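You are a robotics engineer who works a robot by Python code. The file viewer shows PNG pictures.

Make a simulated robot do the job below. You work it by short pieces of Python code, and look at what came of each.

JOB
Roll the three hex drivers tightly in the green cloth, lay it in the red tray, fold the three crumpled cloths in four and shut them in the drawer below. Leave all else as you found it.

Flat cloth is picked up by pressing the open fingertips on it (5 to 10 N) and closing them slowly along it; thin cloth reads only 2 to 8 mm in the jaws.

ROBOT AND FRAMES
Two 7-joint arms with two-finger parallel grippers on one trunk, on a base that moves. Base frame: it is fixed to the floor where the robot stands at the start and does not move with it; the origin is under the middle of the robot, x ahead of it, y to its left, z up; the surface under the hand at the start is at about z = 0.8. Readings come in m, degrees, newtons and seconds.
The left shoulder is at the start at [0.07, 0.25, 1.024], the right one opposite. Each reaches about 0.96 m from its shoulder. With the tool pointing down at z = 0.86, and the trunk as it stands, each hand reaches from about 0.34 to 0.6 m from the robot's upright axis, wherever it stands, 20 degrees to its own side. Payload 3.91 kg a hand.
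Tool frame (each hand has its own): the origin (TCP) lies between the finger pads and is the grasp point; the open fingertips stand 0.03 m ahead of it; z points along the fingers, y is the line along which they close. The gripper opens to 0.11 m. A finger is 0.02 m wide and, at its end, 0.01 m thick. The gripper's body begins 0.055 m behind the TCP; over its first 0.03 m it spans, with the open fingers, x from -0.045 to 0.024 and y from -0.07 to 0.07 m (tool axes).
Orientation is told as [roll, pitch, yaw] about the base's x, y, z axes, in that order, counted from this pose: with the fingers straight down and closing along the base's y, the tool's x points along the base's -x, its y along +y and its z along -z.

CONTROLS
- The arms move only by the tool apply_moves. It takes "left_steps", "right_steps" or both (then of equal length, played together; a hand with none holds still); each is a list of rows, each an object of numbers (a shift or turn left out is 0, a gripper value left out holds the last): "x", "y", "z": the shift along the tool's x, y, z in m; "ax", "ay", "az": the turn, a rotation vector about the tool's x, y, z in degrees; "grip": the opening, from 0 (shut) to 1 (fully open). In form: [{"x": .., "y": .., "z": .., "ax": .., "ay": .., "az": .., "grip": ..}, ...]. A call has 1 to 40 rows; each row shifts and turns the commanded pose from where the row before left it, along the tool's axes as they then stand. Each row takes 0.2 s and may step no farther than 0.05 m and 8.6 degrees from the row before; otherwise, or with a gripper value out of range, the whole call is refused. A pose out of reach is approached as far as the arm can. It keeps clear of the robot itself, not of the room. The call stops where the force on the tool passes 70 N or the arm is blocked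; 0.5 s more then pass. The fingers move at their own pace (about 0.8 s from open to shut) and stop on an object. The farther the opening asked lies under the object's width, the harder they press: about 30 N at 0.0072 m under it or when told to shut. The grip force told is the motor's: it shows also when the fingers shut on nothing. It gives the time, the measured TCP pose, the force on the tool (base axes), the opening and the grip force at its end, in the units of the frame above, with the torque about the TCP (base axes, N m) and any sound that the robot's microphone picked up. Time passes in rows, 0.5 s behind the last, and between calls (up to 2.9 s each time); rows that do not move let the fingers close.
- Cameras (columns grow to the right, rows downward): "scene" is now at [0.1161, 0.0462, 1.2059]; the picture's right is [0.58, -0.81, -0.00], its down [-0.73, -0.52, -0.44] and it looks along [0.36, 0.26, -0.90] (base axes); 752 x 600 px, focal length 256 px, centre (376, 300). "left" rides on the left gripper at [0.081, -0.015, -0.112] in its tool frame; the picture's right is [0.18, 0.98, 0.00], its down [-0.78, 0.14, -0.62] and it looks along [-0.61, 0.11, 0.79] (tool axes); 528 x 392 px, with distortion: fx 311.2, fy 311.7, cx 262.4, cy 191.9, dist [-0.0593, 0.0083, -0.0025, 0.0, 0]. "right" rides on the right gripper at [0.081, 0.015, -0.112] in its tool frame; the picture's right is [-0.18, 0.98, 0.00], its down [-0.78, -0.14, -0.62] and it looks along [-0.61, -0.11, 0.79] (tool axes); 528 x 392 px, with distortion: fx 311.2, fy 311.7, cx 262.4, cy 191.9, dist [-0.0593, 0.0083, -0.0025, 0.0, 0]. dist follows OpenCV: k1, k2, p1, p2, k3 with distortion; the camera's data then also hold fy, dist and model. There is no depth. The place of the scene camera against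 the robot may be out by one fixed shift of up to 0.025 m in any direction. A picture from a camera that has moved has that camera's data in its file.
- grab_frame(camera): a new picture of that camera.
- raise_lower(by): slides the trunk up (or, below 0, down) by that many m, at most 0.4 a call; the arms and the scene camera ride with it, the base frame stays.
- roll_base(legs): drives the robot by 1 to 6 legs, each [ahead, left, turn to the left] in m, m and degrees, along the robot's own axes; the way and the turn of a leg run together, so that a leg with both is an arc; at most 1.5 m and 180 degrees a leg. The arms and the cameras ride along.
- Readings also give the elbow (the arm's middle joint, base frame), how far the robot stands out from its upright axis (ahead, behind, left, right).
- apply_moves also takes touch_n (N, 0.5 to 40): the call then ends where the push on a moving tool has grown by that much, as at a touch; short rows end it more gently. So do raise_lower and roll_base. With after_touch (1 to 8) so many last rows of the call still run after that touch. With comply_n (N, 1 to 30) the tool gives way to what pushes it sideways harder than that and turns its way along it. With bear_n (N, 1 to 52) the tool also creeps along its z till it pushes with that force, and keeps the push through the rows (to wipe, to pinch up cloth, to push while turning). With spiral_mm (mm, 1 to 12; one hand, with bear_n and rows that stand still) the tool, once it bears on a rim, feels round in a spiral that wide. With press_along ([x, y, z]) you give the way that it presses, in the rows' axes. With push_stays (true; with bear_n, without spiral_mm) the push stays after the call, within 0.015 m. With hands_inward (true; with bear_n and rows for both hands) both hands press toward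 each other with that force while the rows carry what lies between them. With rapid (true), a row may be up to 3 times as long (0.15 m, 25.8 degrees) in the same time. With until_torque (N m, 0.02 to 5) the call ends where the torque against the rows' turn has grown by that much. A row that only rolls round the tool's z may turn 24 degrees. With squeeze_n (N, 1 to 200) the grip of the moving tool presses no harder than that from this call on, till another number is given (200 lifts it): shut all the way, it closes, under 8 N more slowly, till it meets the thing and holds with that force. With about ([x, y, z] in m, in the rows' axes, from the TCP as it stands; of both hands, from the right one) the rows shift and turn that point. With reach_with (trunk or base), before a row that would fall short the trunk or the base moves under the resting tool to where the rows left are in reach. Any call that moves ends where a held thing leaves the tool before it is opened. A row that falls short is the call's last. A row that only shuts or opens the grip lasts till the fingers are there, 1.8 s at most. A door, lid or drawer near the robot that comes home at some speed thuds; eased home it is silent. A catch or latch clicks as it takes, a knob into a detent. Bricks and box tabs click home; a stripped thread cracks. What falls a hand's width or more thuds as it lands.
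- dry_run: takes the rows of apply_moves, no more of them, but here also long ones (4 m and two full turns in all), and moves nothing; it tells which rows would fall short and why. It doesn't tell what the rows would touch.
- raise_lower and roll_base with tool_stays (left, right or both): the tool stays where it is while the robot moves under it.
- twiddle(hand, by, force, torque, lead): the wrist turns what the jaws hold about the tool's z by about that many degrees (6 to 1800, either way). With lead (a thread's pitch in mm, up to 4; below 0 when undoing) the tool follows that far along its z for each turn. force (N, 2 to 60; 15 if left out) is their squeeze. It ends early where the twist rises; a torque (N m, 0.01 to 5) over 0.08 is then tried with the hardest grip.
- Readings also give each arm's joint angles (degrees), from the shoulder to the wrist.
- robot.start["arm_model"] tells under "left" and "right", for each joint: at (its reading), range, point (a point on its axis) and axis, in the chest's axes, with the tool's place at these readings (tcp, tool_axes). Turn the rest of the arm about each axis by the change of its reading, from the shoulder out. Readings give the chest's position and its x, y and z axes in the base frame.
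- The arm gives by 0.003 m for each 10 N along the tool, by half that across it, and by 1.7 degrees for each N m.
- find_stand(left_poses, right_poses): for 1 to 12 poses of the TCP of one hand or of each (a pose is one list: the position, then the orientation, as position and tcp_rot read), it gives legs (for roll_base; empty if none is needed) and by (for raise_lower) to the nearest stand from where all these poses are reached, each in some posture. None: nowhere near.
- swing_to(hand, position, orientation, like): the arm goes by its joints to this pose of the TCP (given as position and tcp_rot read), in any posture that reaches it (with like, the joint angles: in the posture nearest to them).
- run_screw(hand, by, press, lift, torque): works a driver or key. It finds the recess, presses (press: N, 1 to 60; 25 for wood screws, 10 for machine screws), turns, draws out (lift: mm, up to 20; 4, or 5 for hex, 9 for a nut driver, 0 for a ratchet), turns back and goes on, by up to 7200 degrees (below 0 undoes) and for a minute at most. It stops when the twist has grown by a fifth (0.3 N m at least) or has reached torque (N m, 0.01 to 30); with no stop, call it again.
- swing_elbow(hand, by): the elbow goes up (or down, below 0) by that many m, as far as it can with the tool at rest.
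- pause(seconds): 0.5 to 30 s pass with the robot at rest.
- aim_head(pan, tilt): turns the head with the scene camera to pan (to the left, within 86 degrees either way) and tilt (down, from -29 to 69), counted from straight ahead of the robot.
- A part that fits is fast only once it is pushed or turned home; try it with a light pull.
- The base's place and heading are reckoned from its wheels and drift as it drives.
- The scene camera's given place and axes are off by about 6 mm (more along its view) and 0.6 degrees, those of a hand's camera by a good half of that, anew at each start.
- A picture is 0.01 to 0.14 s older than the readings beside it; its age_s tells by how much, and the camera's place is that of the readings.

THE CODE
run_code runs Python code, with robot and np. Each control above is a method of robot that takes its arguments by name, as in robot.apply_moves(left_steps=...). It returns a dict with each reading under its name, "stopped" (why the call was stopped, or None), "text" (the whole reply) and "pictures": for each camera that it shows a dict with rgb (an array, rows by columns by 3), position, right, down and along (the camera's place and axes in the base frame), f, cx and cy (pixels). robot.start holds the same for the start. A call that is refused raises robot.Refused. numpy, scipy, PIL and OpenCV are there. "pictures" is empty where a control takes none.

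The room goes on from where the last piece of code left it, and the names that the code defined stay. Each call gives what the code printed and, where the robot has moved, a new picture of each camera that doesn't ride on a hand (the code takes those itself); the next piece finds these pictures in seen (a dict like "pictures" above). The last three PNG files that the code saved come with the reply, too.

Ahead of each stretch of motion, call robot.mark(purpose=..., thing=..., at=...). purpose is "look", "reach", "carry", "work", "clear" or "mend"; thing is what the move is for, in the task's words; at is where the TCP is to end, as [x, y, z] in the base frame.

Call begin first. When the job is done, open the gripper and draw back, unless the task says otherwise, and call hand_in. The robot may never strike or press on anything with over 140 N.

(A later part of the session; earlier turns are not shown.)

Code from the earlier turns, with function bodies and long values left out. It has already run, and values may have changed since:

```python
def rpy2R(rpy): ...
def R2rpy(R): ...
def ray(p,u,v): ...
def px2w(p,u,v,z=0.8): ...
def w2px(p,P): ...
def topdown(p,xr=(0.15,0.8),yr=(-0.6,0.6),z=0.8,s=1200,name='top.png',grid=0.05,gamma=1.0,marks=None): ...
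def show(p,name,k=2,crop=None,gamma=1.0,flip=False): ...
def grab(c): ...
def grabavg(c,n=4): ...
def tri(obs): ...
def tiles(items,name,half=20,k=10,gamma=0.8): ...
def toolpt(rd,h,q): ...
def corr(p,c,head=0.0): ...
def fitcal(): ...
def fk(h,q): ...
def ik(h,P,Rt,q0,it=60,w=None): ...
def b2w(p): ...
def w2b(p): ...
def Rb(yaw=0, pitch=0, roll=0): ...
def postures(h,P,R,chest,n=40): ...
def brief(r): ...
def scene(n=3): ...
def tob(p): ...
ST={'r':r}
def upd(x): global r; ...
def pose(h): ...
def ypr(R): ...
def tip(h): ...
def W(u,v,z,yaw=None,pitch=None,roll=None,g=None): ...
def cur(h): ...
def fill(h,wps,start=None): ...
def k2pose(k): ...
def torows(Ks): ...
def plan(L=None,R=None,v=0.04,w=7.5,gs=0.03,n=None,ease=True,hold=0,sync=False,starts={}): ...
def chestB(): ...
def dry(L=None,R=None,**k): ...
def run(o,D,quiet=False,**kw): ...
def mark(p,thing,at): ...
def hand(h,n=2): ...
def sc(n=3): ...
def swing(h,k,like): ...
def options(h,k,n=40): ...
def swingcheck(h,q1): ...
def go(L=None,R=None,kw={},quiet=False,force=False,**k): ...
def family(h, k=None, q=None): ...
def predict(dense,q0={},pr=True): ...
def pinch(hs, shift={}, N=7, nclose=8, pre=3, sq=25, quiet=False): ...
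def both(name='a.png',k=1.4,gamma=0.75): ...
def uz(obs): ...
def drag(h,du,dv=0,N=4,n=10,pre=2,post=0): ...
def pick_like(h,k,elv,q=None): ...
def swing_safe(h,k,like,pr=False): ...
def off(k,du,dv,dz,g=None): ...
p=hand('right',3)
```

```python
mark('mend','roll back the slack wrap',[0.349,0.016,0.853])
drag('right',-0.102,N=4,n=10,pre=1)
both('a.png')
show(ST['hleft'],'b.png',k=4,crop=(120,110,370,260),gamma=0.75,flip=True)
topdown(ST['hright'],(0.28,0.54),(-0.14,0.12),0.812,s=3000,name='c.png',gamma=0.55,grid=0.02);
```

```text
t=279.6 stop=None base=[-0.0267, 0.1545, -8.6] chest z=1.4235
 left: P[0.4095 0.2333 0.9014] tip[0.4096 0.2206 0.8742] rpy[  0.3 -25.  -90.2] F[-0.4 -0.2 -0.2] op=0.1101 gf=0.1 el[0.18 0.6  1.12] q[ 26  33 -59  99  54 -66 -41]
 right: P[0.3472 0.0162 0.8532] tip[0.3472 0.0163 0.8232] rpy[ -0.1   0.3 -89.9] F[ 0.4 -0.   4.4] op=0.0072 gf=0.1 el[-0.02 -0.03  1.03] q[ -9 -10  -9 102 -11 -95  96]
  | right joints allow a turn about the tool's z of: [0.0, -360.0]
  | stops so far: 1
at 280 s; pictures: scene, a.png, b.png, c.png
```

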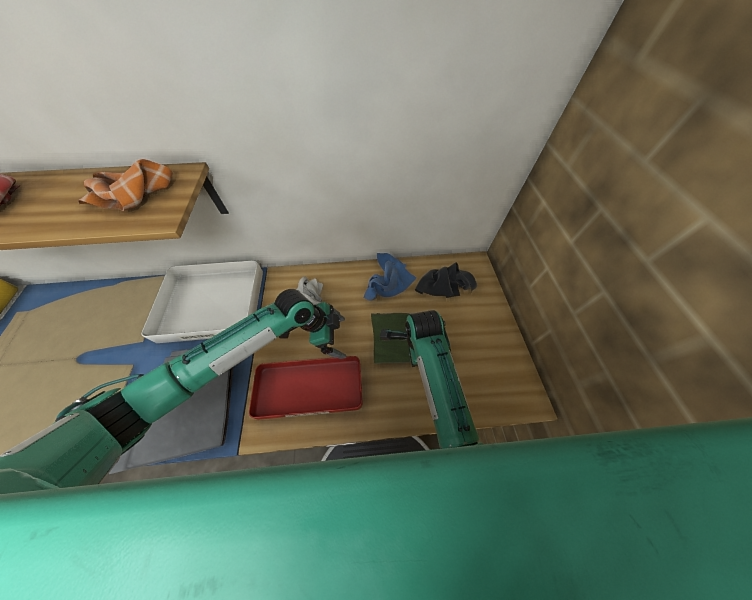

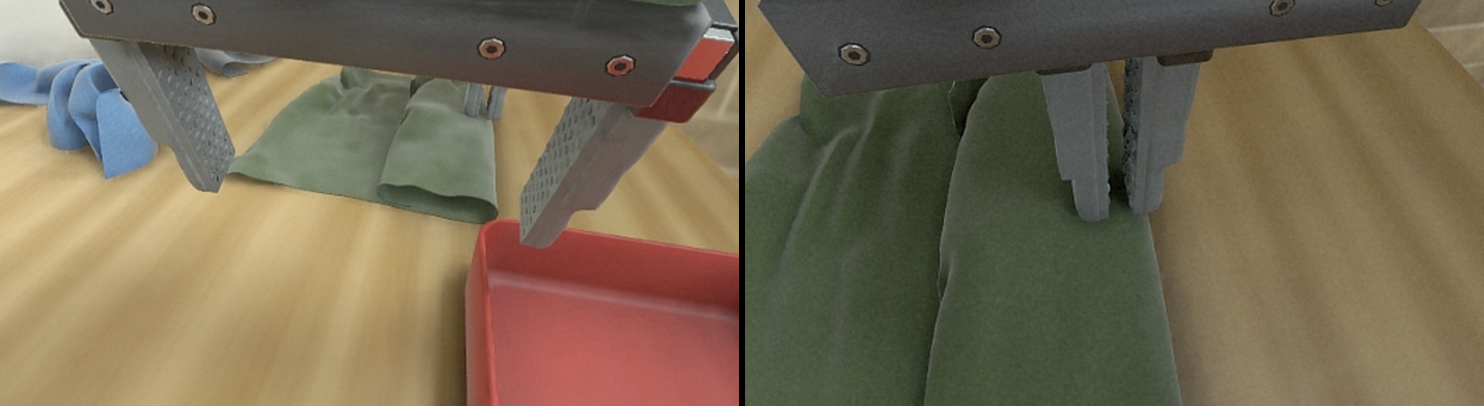

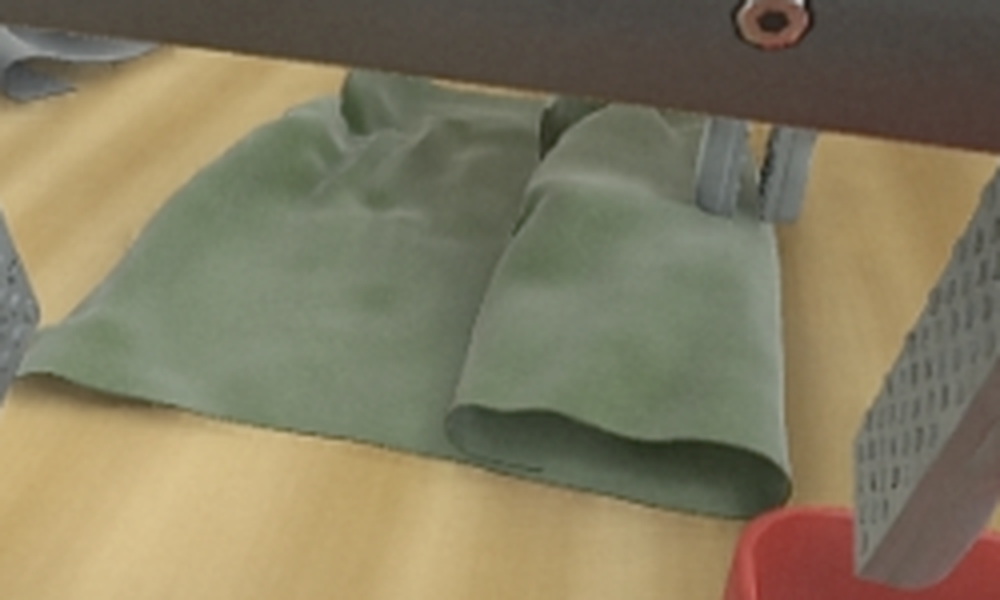

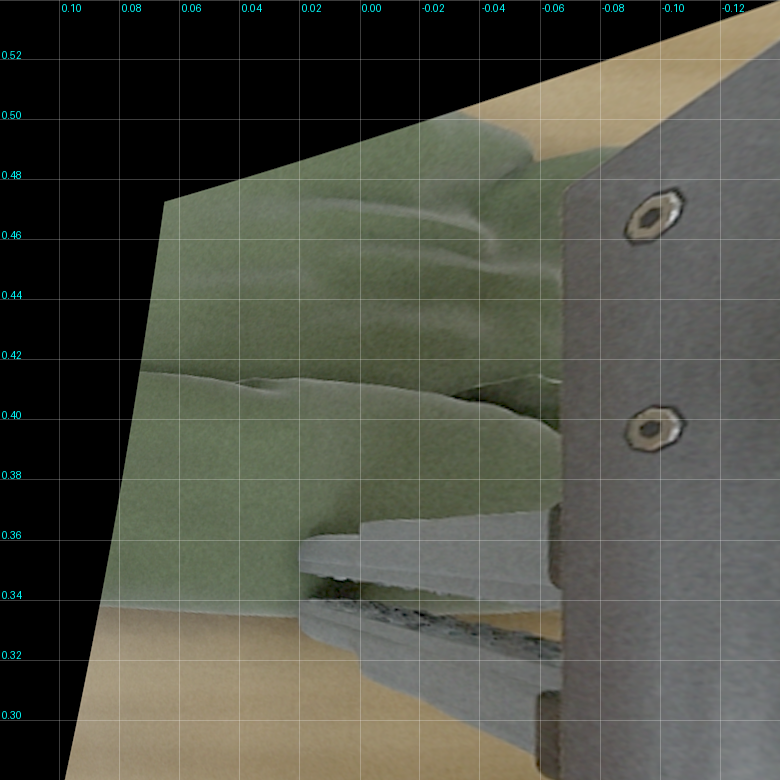

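```python
go(R=[W(0.352,0.016,0.834),W(0.385,0.014,0.836),W(0.395,0.012,0.8285)],v=0.02,quiet=True)
drag('right',-0.10,N=4,n=10,pre=3)
both('a.png')
show(ST['hleft'],'b.png',k=4,crop=(100,110,350,260),gamma=0.75,flip=True)
topdown(ST['hright'],(0.24,0.48),(-0.14,0.12),0.812,s=3000,name='c.png',gamma=0.55,grid=0.02);
```

```text
t=284.0 stop=None base=[-0.0267, 0.1545, -8.6] chest z=1.4235
 left: P[0.4094 0.2333 0.9014] tip[0.4095 0.2206 0.8742] rpy[  0.3 -25.  -90.2] F[-0.4 -0.1 -0.1] op=0.1101 gf=0.0 el[0.18 0.6  1.12] q[ 26  33 -59  99  54 -66 -41]
 right: P[0.2951 0.0119 0.8533] tip[0.2951 0.0121 0.8233] rpy[ -0.1   0.4 -90. ] F[0.3 0.3 4.6] op=0.0069 gf=0.1 el[-0.07 -0.03  1.04] q[-16 -10  -9 109 -11 -94  96]
  | right joints allow a turn about the tool's z of: [0.0, -360.0]
  | stops so far: 1
at 284 s; pictures: scene, a.png, b.png, c.png
```

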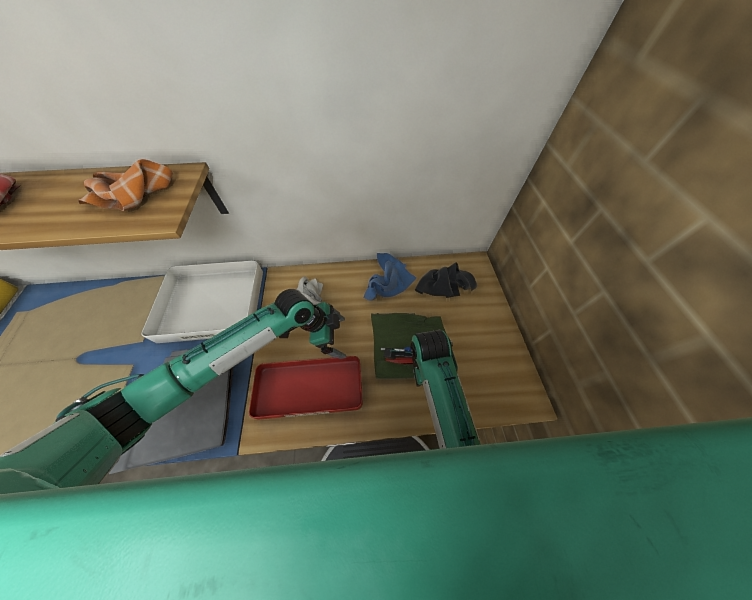

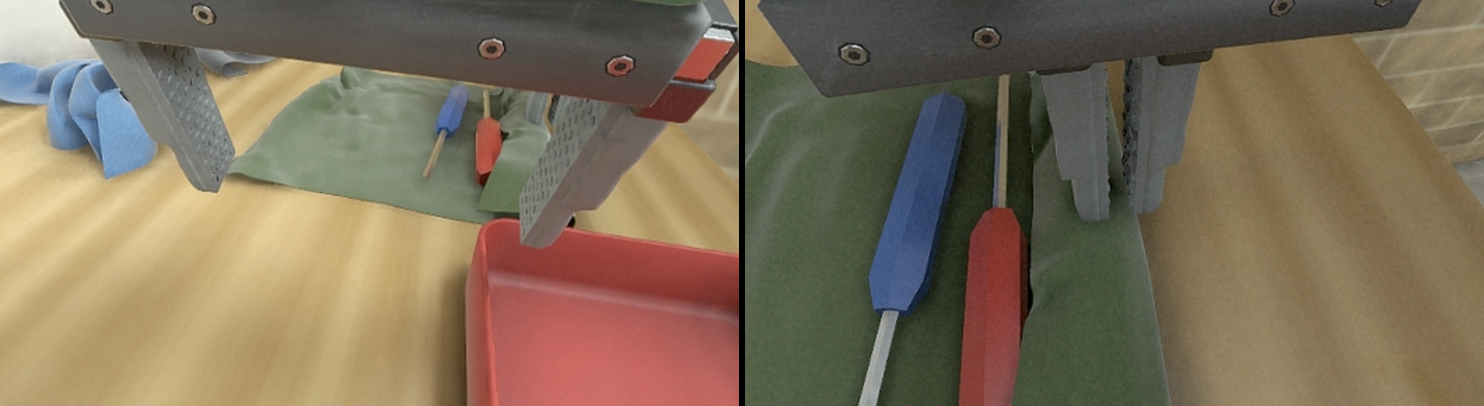

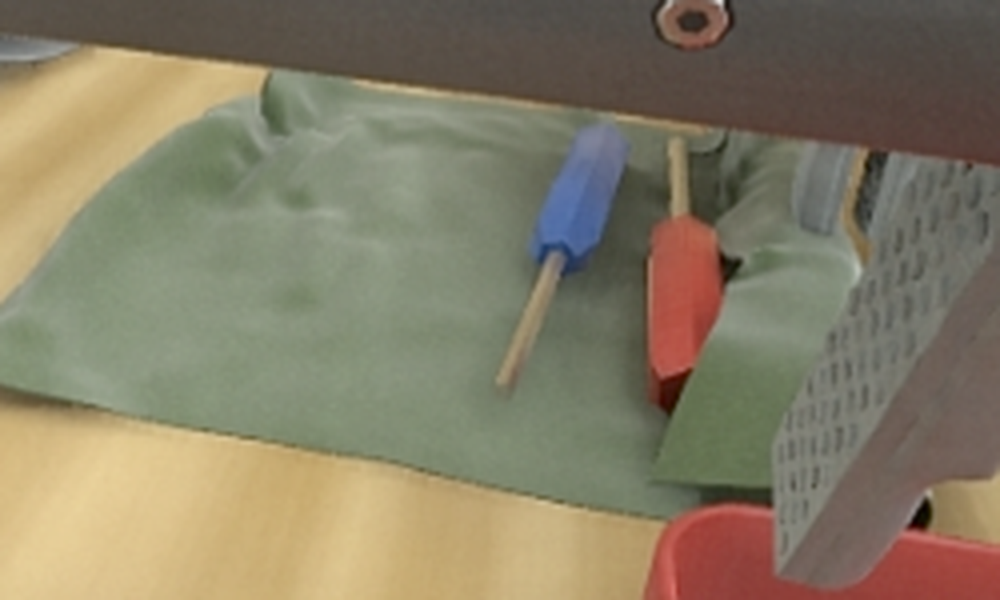

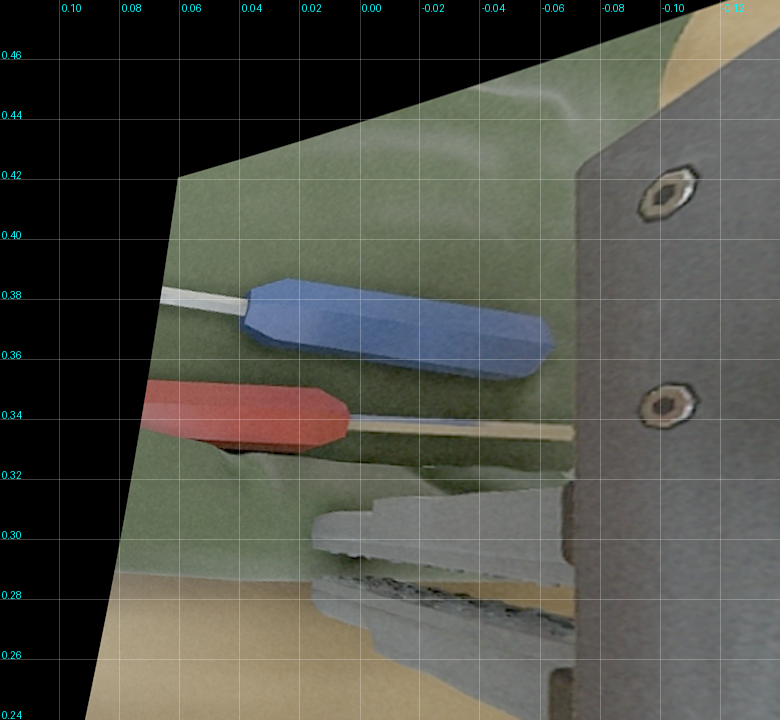

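```python
drag('right',0.012,N=4,n=2,pre=0)
mark('reach','blue hex driver',[0.371,-0.012,0.836])
go(R=[W(0.31,0.012,0.84,-90,0,0,0.008),W(0.35,0.0,0.848,-94,2,0,0.024),W(0.372,-0.012,0.832,-97,4,0,0.031)],v=0.025)
both('a.png')
topdown(ST['hright'],(0.26,0.48),(-0.14,0.12),0.812,s=3500,name='c.png',gamma=0.55,grid=0.02);
```

```text
t=284.9 stop=None base=[-0.0267, 0.1545, -8.6] chest z=1.4236
 left: P[0.4097 0.2331 0.9013] tip[0.4099 0.2204 0.8741] rpy[  0.3 -25.  -90.2] F[-0.4 -0.4 -0.3] op=0.1101 gf=0.0 el[0.18 0.6  1.12] q[ 26  33 -59  99  54 -66 -41]
 right: P[0.3066 0.0114 0.853 ] tip[0.3065 0.0117 0.823 ] rpy[ -0.2   0.4 -90. ] F[-0.4 -0.3  4.5] op=0.0069 gf=0.1 el[-0.06 -0.03  1.04] q[-15 -10  -9 107 -11 -94  95]
  | right joints allow a turn about the tool's z of: [0.0, -360.0]
  | stops so far: 1
t=286.8 stop=None base=[-0.0267, 0.1545, -8.6] chest z=1.4235
 left: P[0.4095 0.2332 0.9014] tip[0.4096 0.2205 0.8742] rpy[  0.3 -25.  -90.2] F[-0.5 -0.4  0. ] op=0.1101 gf=0.1 el[0.18 0.6  1.12] q[ 26  33 -59 100  54 -66 -41]
 right: P[ 0.3743 -0.0118  0.8608] tip[ 0.3722 -0.0119  0.8309] rpy[ -3.9  -0.7 -97.1] F[ 0.1  0.1 -0.2] op=0.0321 gf=0.1 el[ 0.02 -0.03  1.03] q[  -3  -10   -4   99  -10 -100   99]
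  | right joints allow a turn about the tool's z of: [0.0, -340.0]
  | stops so far: 1
at 287 s; pictures: scene, a.png, c.png
```

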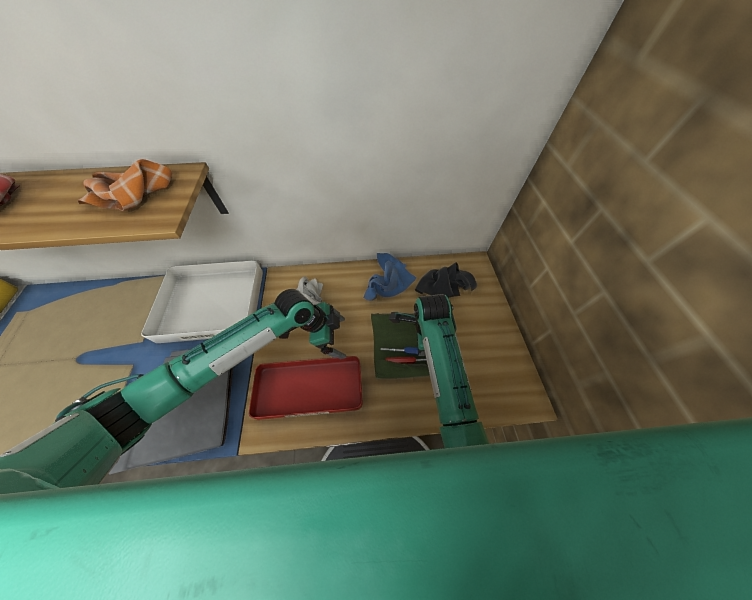

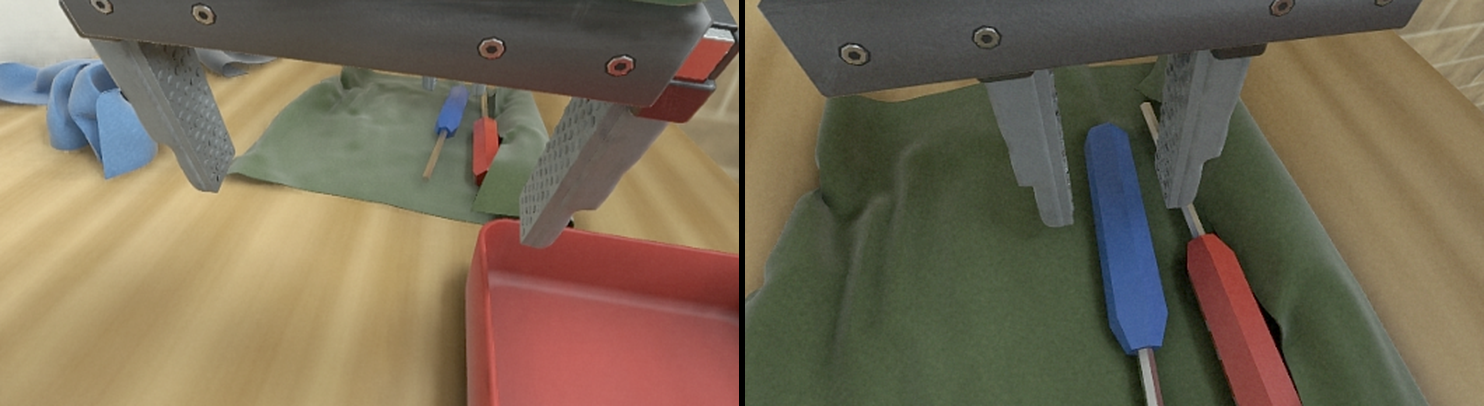

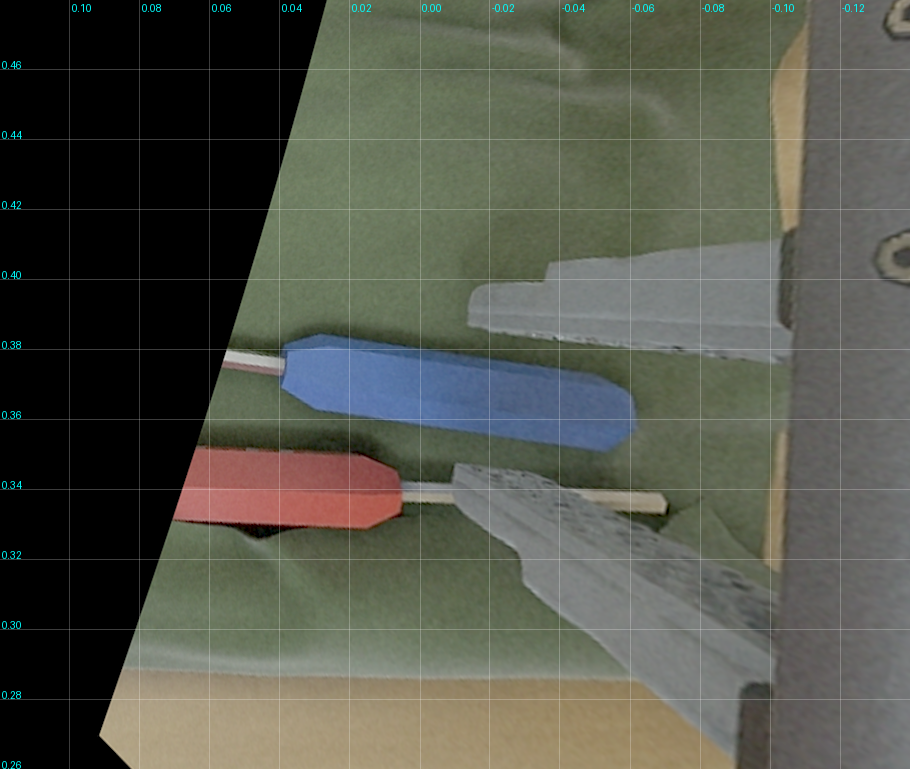

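```python
go(R=[W(0.3703,-0.012,0.818,-97,3,0,0.028),W(0.3698,-0.012,0.8065,-97,2,0,0.028)],v=0.012,quiet=True)
go(R=[W(0.3698,-0.012,0.8065,g=0.0)],n=1,ease=False,hold=1,kw=dict(squeeze_n=20))
mark('carry','blue hex driver',[0.36,-0.047,0.838])
go(R=[W(0.370,-0.016,0.812,-96,4,0),W(0.364,-0.046,0.812,-92.5,13,0),W(0.358,-0.047,0.8095,-92.5,17,0)],v=0.015)
both('a.png')
topdown(ST['hright'],(0.26,0.48),(-0.14,0.12),0.812,s=3500,name='c.png',gamma=0.55,grid=0.02);
```

```text
t=288.9 stop=None base=[-0.0267, 0.1545, -8.6] chest z=1.4235
 left: P[0.4096 0.2331 0.9013] tip[0.4098 0.2204 0.8741] rpy[  0.3 -25.  -90.2] F[-0.4 -0.4 -0.3] op=0.1101 gf=0.1 el[0.18 0.6  1.12] q[ 26  33 -59  99  54 -66 -41]
 right: P[ 0.3709 -0.0127  0.8368] tip[ 0.3698 -0.0126  0.8068] rpy[ -2.1   0.  -97.1] F[ 0.2  0.2 -0.1] op=0.0201 gf=17.3 el[ 0.01 -0.03  1.03] q[ -5 -10  -4  97 -10 -95  99]
  | right joints allow a turn about the tool's z of: [0.0, -360.0]
  | stops so far: 1
t=290.3 stop=None base=[-0.0267, 0.1545, -8.6] chest z=1.4232
 left: P[0.4098 0.233  0.9013] tip[0.4099 0.2203 0.8741] rpy[  0.3 -25.  -90.2] F[-0.5 -0.4 -0.1] op=0.1101 gf=0.2 el[0.18 0.6  1.12] q[ 26  33 -59 100  54 -66 -41]
 right: P[ 0.3667 -0.047   0.8388] tip[ 0.358  -0.047   0.8101] rpy[-17.   -0.7 -92.2] F[-0.3  0.5 -0.8] op=0.0201 gf=17.4 el[ 0.05 -0.06  1.03] q[   2   -6   -1   91   -6 -109   94]
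  | right joints allow a turn about the tool's z of: [20.0, -320.0]
  | stops so far: 1
at 290 s; pictures: scene, a.png, c.png
```

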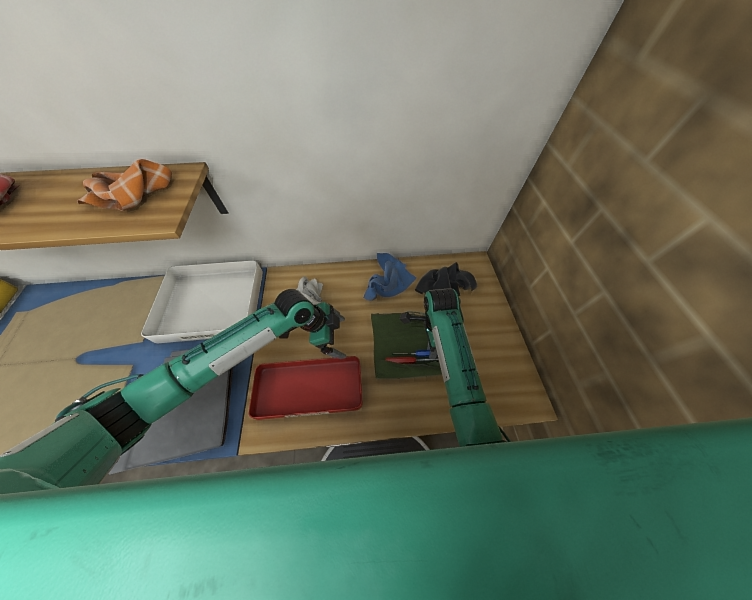

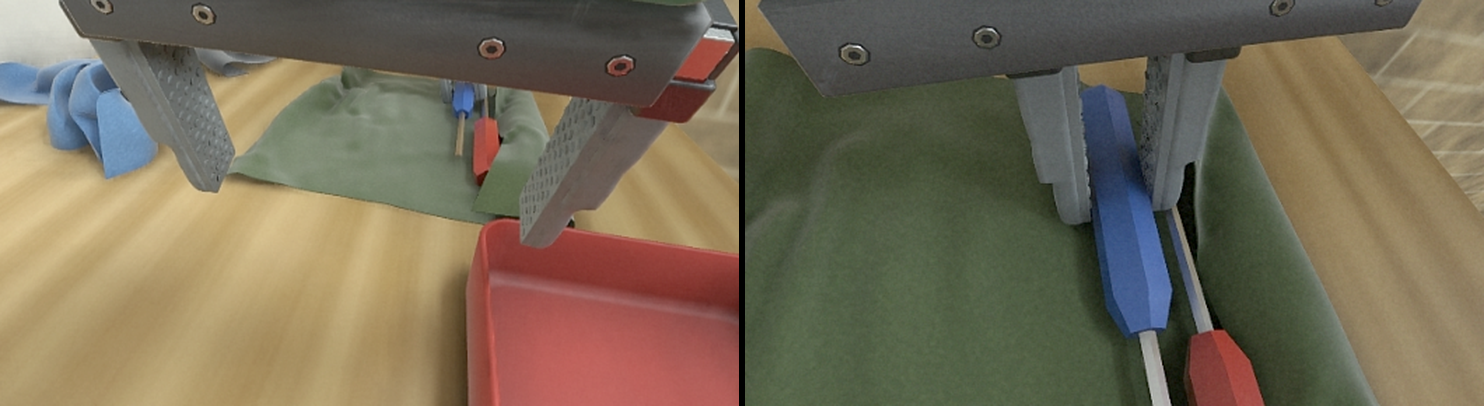

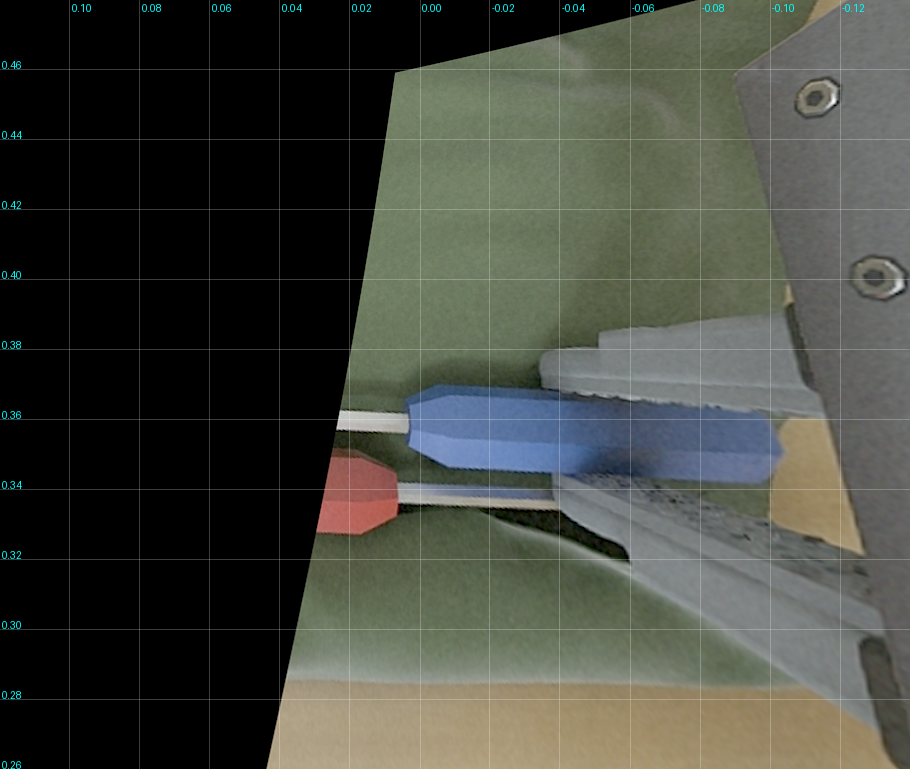

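```python
go(R=[W(0.3528,-0.046,0.8090,-92.3,21,0)],n=2,ease=False,hold=1,quiet=True)
go(R=[W(0.3528,-0.046,0.8100,g=0.025)],n=1,ease=False,hold=1,kw=dict(squeeze_n=200),quiet=True)
mark('reach','green cloth edge with the yellow hex driver',[0.296,0.035,0.836])
go(R=[W(0.359,-0.046,0.829,-92.3,19,0,0.026),W(0.335,-0.01,0.848,-92.3,2,0,0.03),W(0.297,0.036,0.838,-92.3,-15,0,0.034)],v=0.025)
both('a.png')
topdown(ST['hright'],(0.26,0.42),(-0.12,0.14),0.812,s=3500,name='c.png',gamma=0.55,grid=0.02);
```

```text
t=294.1 stop=None base=[-0.0267, 0.1545, -8.6] chest z=1.4234
 left: P[0.4096 0.2332 0.9013] tip[0.4097 0.2205 0.8741] rpy[  0.3 -25.  -90.2] F[-0.2 -0.3 -0.3] op=0.1101 gf=0.0 el[0.18 0.6  1.12] q[ 26  33 -59  99  54 -66 -41]
 right: P[0.2887 0.0367 0.8659] tip[0.2966 0.0367 0.837 ] rpy[ 15.2   0.7 -92.3] F[ 0.4 -0.1 -0.1] op=0.0339 gf=0.0 el[-0.13 -0.03  1.06] q[-24  -9 -15 114 -17 -77 103]
  | right joints allow a turn about the tool's z of: [0.0, -360.0]
  | stops so far: 1
at 294 s; pictures: scene, a.png, c.png
```

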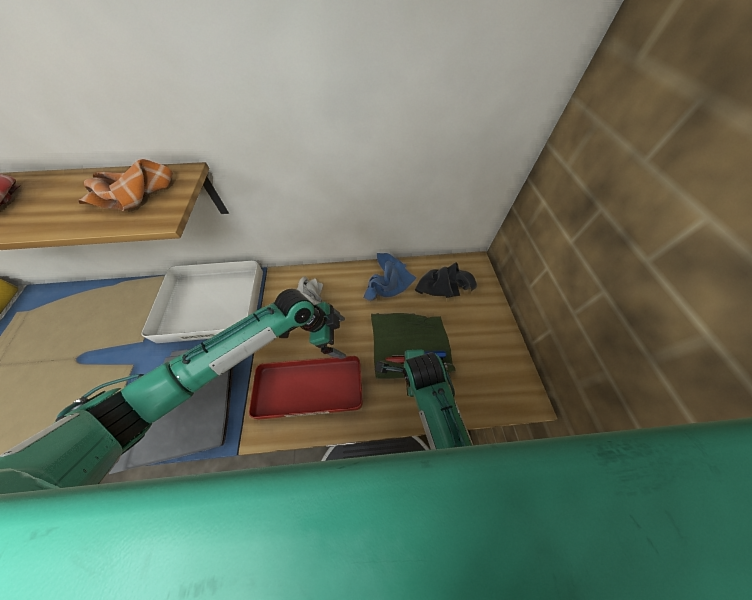

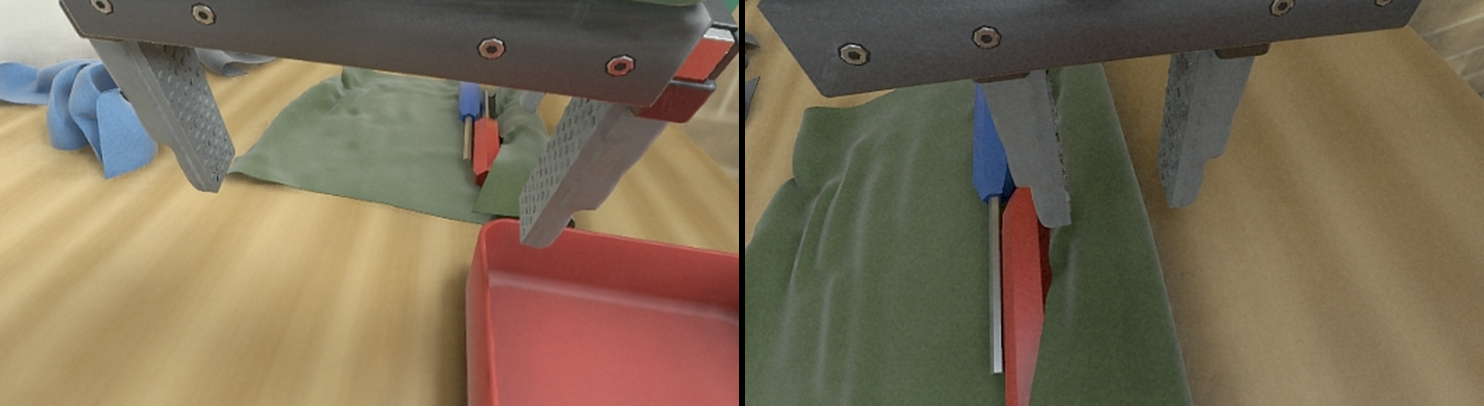

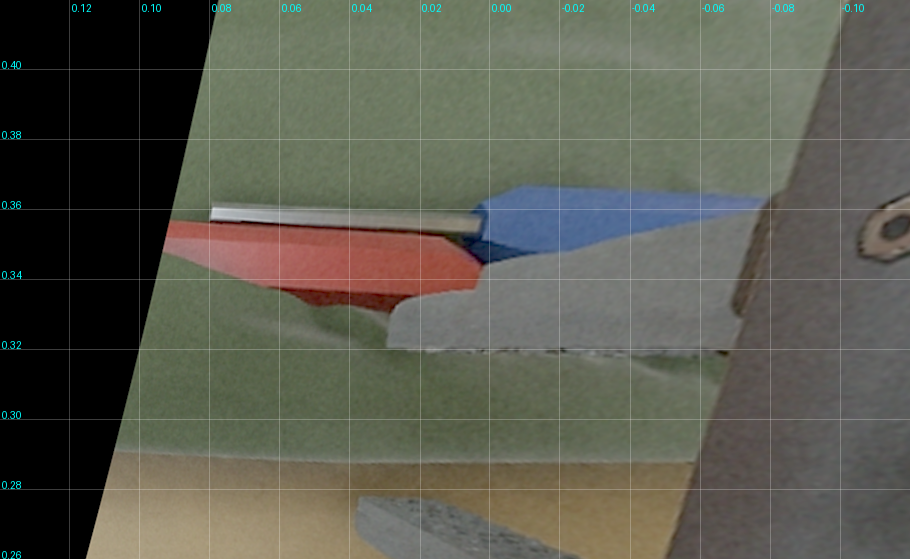

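```python
go(R=[W(0.2995,0.036,0.822,-92.3,-15,0,0.034),W(0.2995,0.036,0.8090,-92.3,-15,0,0.034)],v=0.012,kw=dict(touch_n=3))
mark('work','grip the wrapped yellow hex driver to roll',[0.292,0.036,0.835])
go(R=[W(0.2995,0.036,0.8075,g=0.028),W(0.2995,0.036,0.8063,g=0.02),W(0.2995,0.036,0.8063,g=0.0)],kw=dict(squeeze_n=25),n=4,ease=False,hold=3)
both('a.png')
```

```text
t=295.8 stop=None base=[-0.0267, 0.1545, -8.6] chest z=1.4234
 left: P[0.4096 0.2333 0.9013] tip[0.4097 0.2206 0.8741] rpy[  0.3 -25.  -90.2] F[ 0.  -0.3 -0.3] op=0.1101 gf=0.1 el[0.18 0.6  1.12] q[ 26  33 -59  99  54 -66 -41]
 right: P[0.2923 0.0354 0.8379] tip[0.3002 0.0354 0.8089] rpy[ 15.1   0.7 -92.3] F[ 0.8 -0.1  0. ] op=0.0339 gf=0.0 el[-0.12 -0.04  1.05] q[-23  -8 -14 109 -16 -73 103]
  | right joints allow a turn about the tool's z of: [0.0, -360.0]
  | stops so far: 1
t=297.6 stop=None base=[-0.0267, 0.1545, -8.6] chest z=1.4234
 left: P[0.4096 0.2332 0.9013] tip[0.4097 0.2205 0.8741] rpy[  0.3 -25.  -90.2] F[-0.5 -0.3 -0.2] op=0.1101 gf=0.0 el[0.18 0.6  1.12] q[ 26  33 -59  99  54 -66 -41]
 right: P[0.2913 0.036  0.8364] tip[0.2992 0.036  0.8074] rpy[ 15.1   0.5 -92.3] F[1.3 0.3 1.9] op=0.0225 gf=22.7 el[-0.12 -0.04  1.05] q[-24  -8 -14 109 -16 -73 103]
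  | right joints allow a turn about the tool's z of: [0.0, -360.0]
  | stops so far: 1
at 298 s; pictures: scene, a.png
```

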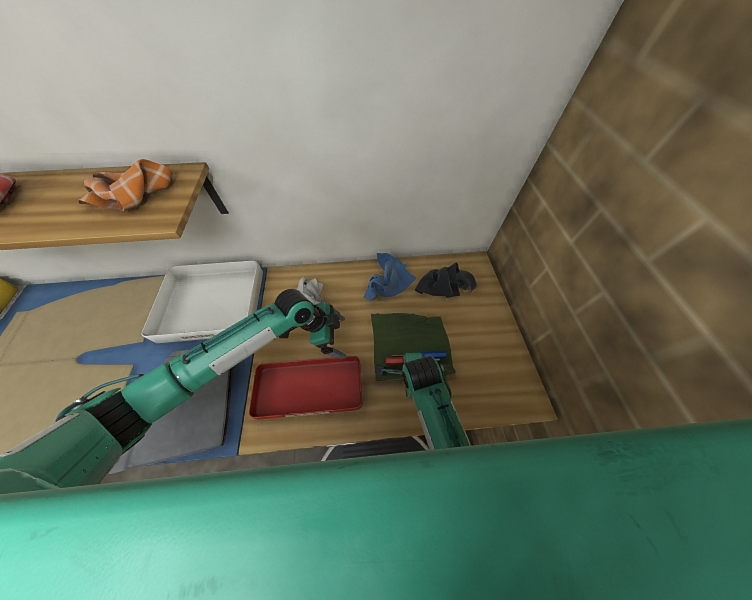

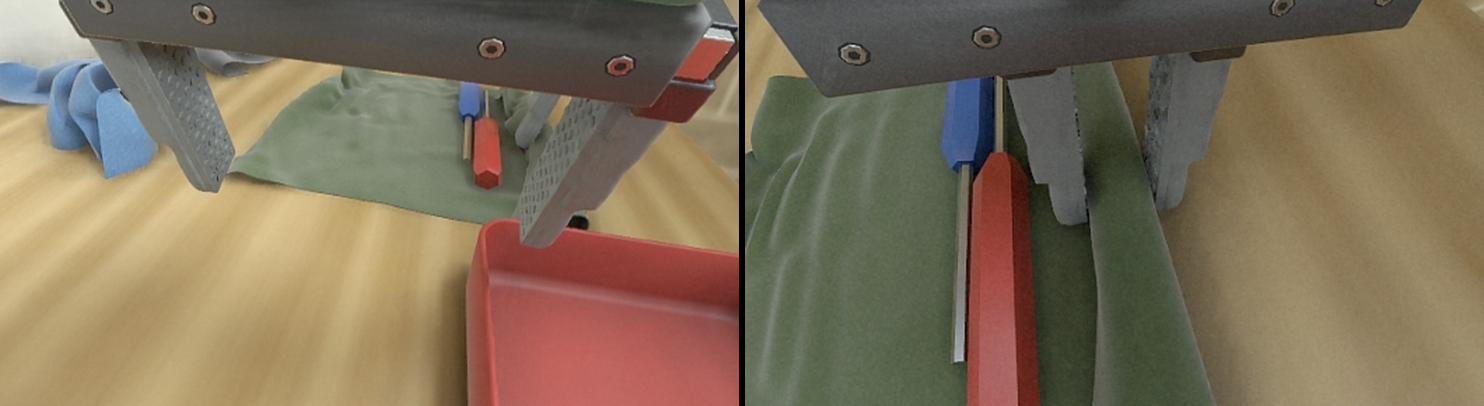

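```python
p=hand('right',3)
show(p,'a.png',k=4,crop=(170,0,400,260),gamma=0.5,flip=True)
topdown(p,(0.26,0.40),(-0.08,0.12),0.804,s=4500,name='b.png',gamma=0.5,grid=0.02);
p=hand('left',3)
show(p,'c.png',k=6,crop=(90,110,230,240),gamma=0.6,flip=True)
```

```text
at 298 s; pictures: a.png, b.png, c.png
```

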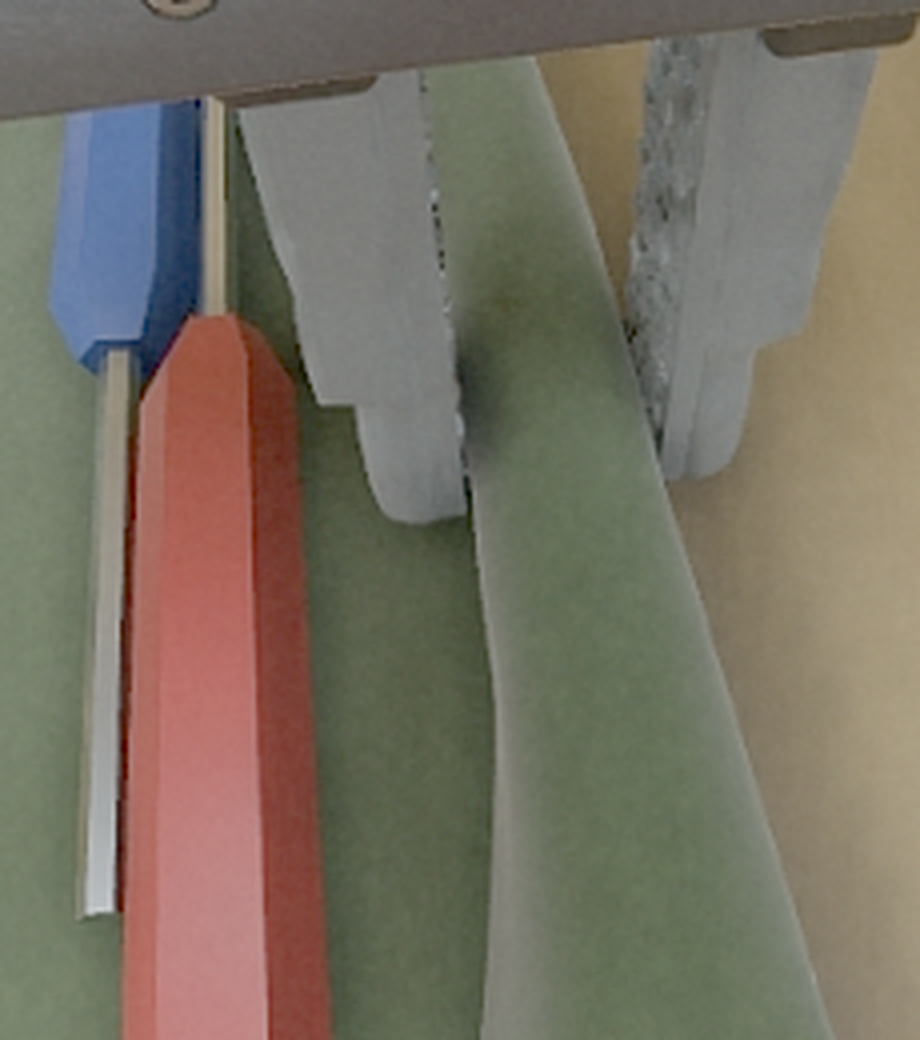

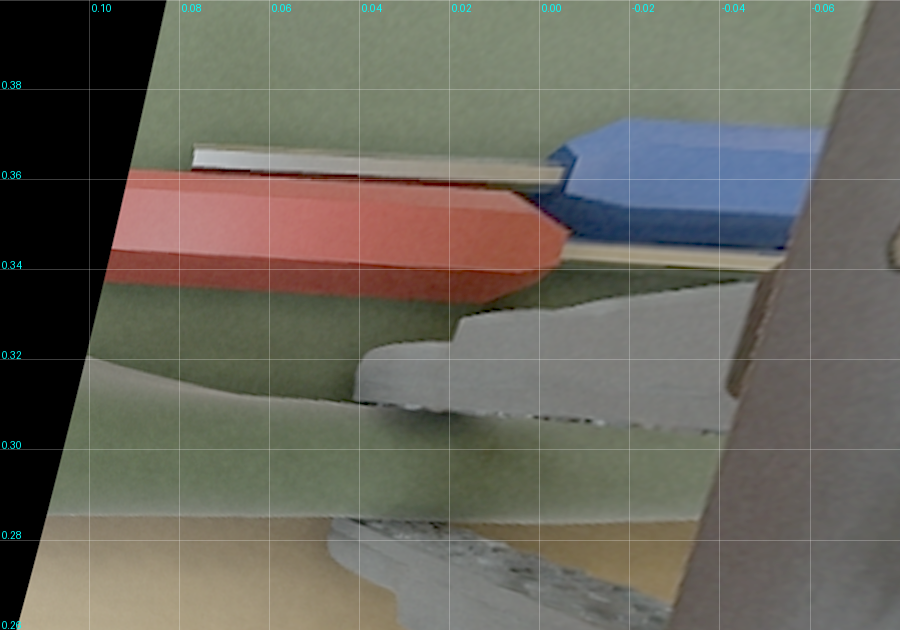

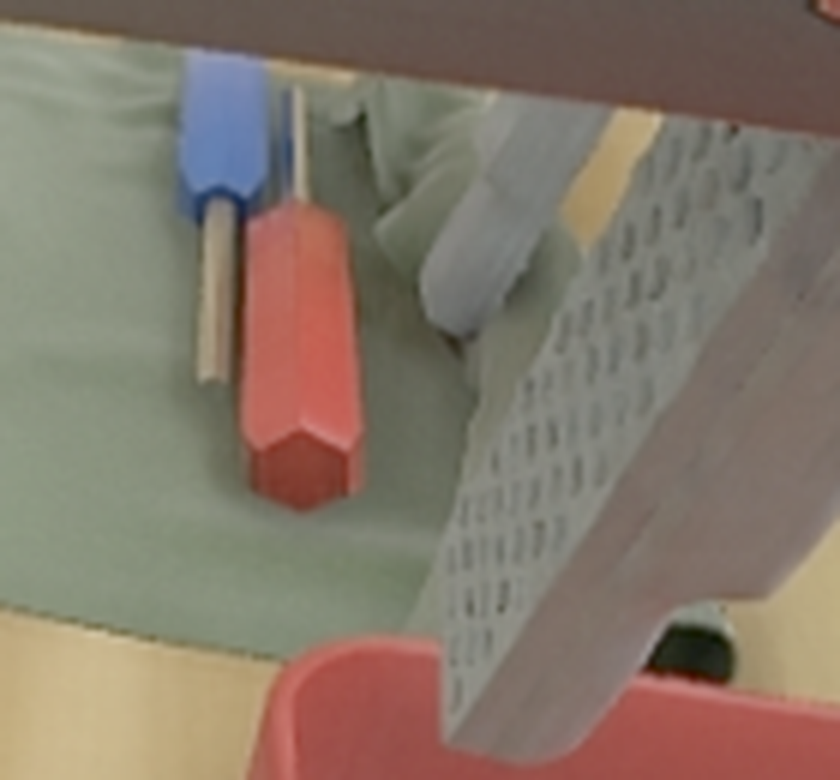

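```python
path=[W(0.303,0.036,0.824,-92,-10,0),W(0.319,0.036,0.833,-92,-1,0),W(0.342,0.036,0.833,-92,9,0),W(0.360,0.036,0.8265,-92,17,0),W(0.366,0.036,0.8175,-92,21,0)]
o,D=dry(R=path,v=0.012)
```

```text
11 rows: every row is in reach
 model right err 0.0002 elbow v -0.04 -0.0 zmin 1.03 j6 111 end [ 0.08 -0.    1.04] [   6.  -14.   -4.   83.  -11. -111.   98.]
at 298 s; pictures: scene
```

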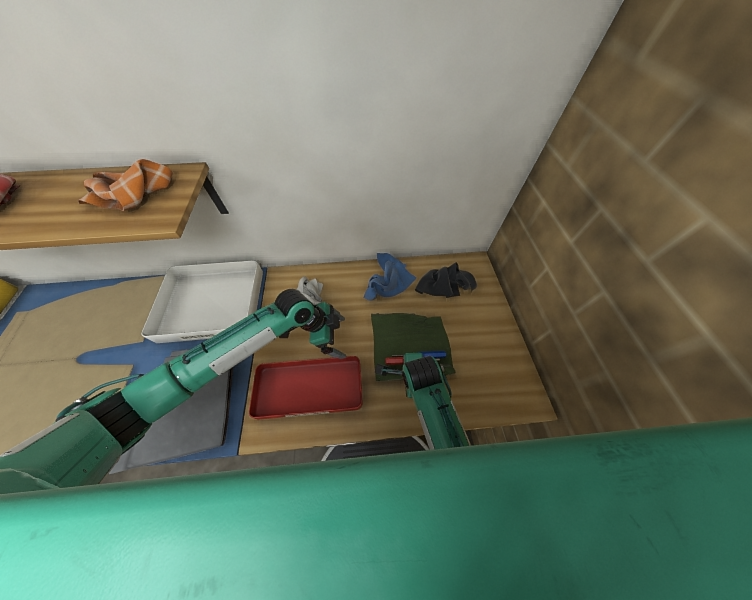

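```python
mark('work','roll the green cloth over the hex drivers',[0.378,0.036,0.845])
path=[W(0.303,0.036,0.824,-92,-10,0),W(0.319,0.036,0.833,-92,0,0),W(0.342,0.036,0.833,-92,11,0),W(0.359,0.036,0.827,-92,20,0),W(0.3655,0.036,0.819,-92,25,0)]
go(R=path,v=0.012)
both('a.png')
show(ST['hleft'],'b.png',k=5,crop=(120,110,320,250),gamma=0.65,flip=True)
topdown(ST['hright'],(0.30,0.44),(-0.10,0.12),0.812,s=4000,name='c.png',gamma=0.55,grid=0.02);
```

```text
t=300.1 stop=None base=[-0.0267, 0.1545, -8.6] chest z=1.4239
 left: P[0.4098 0.2331 0.9012] tip[0.41   0.2205 0.874 ] rpy[  0.3 -25.  -90.2] F[-0.2 -0.2 -0.5] op=0.1101 gf=0.0 el[0.18 0.6  1.12] q[ 25  33 -59 100  54 -66 -41]
 right: P[0.3784 0.0362 0.8446] tip[0.3656 0.0363 0.8175] rpy[-25.2  -0.7 -91.9] F[-0.9  0.3 -0.6] op=0.0225 gf=22.6 el[ 0.09 -0.03  1.04] q[   8   -9   -9   81   -3 -115  103]
  | right joints allow a turn about the tool's z of: [0.0, -320.0]
  | stops so far: 1
at 300 s; pictures: scene, a.png, b.png, c.png
```

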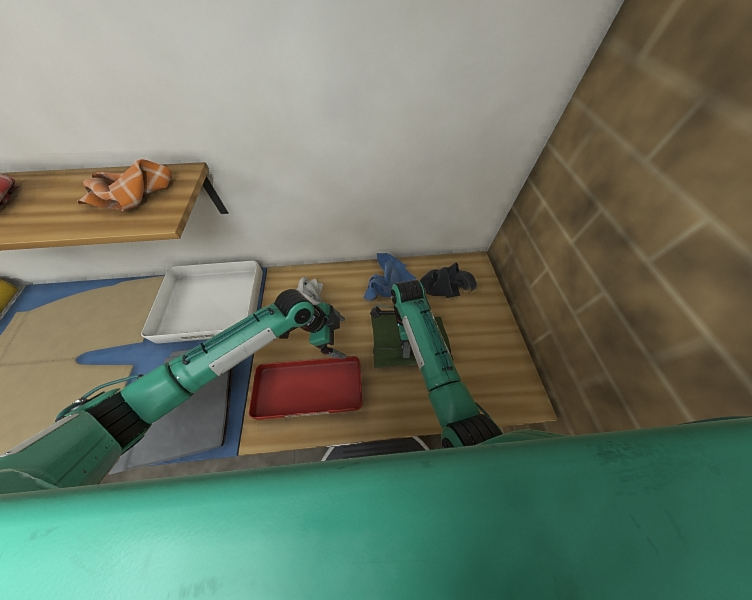

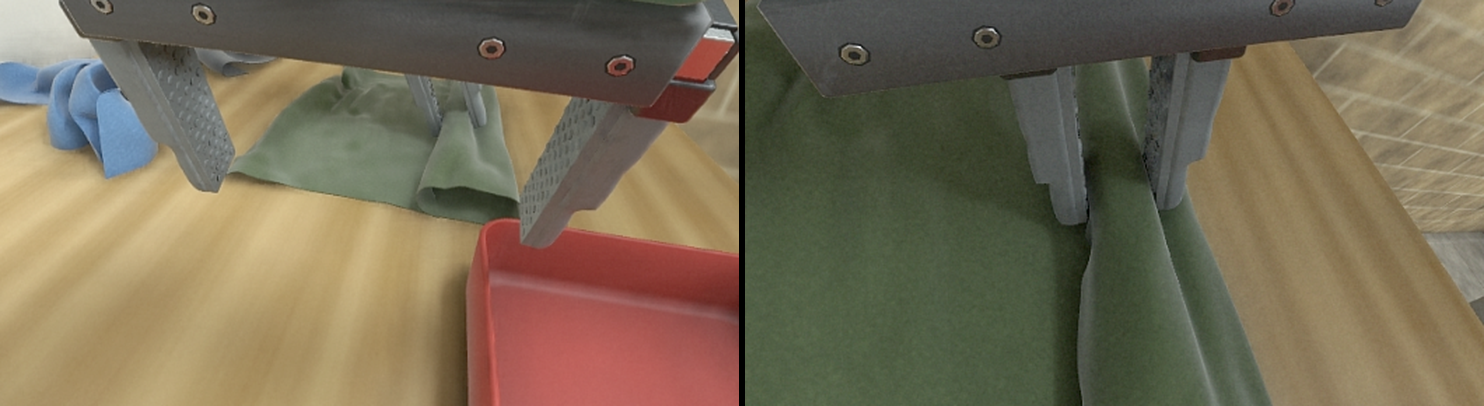

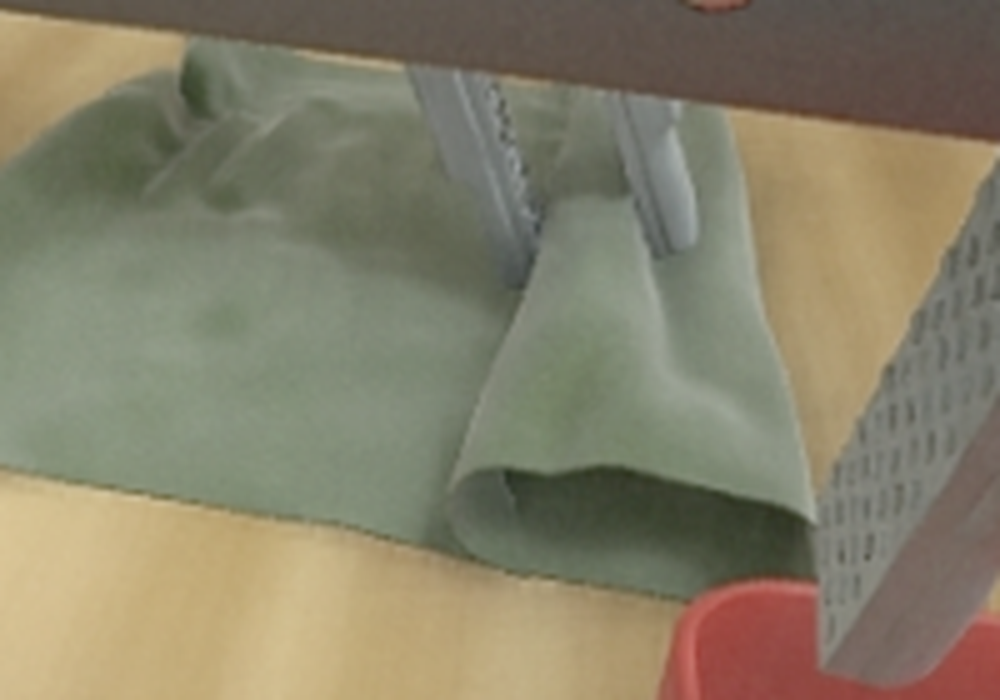

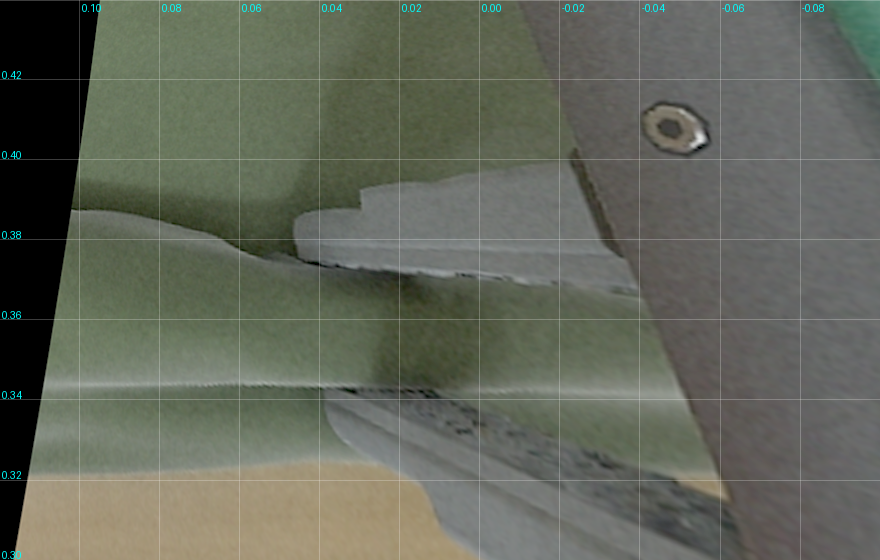

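```python
go(R=[W(0.3658,0.036,0.8145,-92,25,0)],n=1,ease=False,hold=1,quiet=True)
go(R=[W(0.3658,0.036,0.8145,g=0.028)],n=1,ease=False,hold=1,kw=dict(squeeze_n=200),quiet=True)
mark('reach','back of the roll',[0.338,0.034,0.853])
go(R=[W(0.373,0.036,0.832,-92,21,0,0.028),W(0.360,0.035,0.843,-92,10,0,0.02),W(0.338,0.034,0.836,-91.5,0,0,0.008)],v=0.02)
both('a.png')
show(ST['hleft'],'b.png',k=5,crop=(120,110,320,250),gamma=0.65,flip=True)
topdown(ST['hright'],(0.30,0.44),(-0.10,0.12),0.812,s=4000,name='c.png',gamma=0.55,grid=0.02);
```

```text
t=303.5 stop=None base=[-0.0267, 0.1545, -8.6] chest z=1.4239
 left: P[0.41   0.2332 0.9012] tip[0.4101 0.2205 0.874 ] rpy[  0.3 -25.  -90.2] F[-0.2 -0.1  0. ] op=0.1101 gf=0.0 el[0.18 0.6  1.12] q[ 26  33 -59  99  54 -66 -41]
 right: P[0.3386 0.0342 0.8659] tip[0.3387 0.0341 0.8359] rpy[  0.3  -0.3 -91.1] F[-0.1 -0.3 -0.3] op=0.0075 gf=0.1 el[-0.02 -0.06  1.03] q[ -9  -5 -16 104  -8 -97 105]
  | right joints allow a turn about the tool's z of: [10.0, -360.0]
  | stops so far: 1
at 304 s; pictures: scene, a.png, b.png, c.png
```

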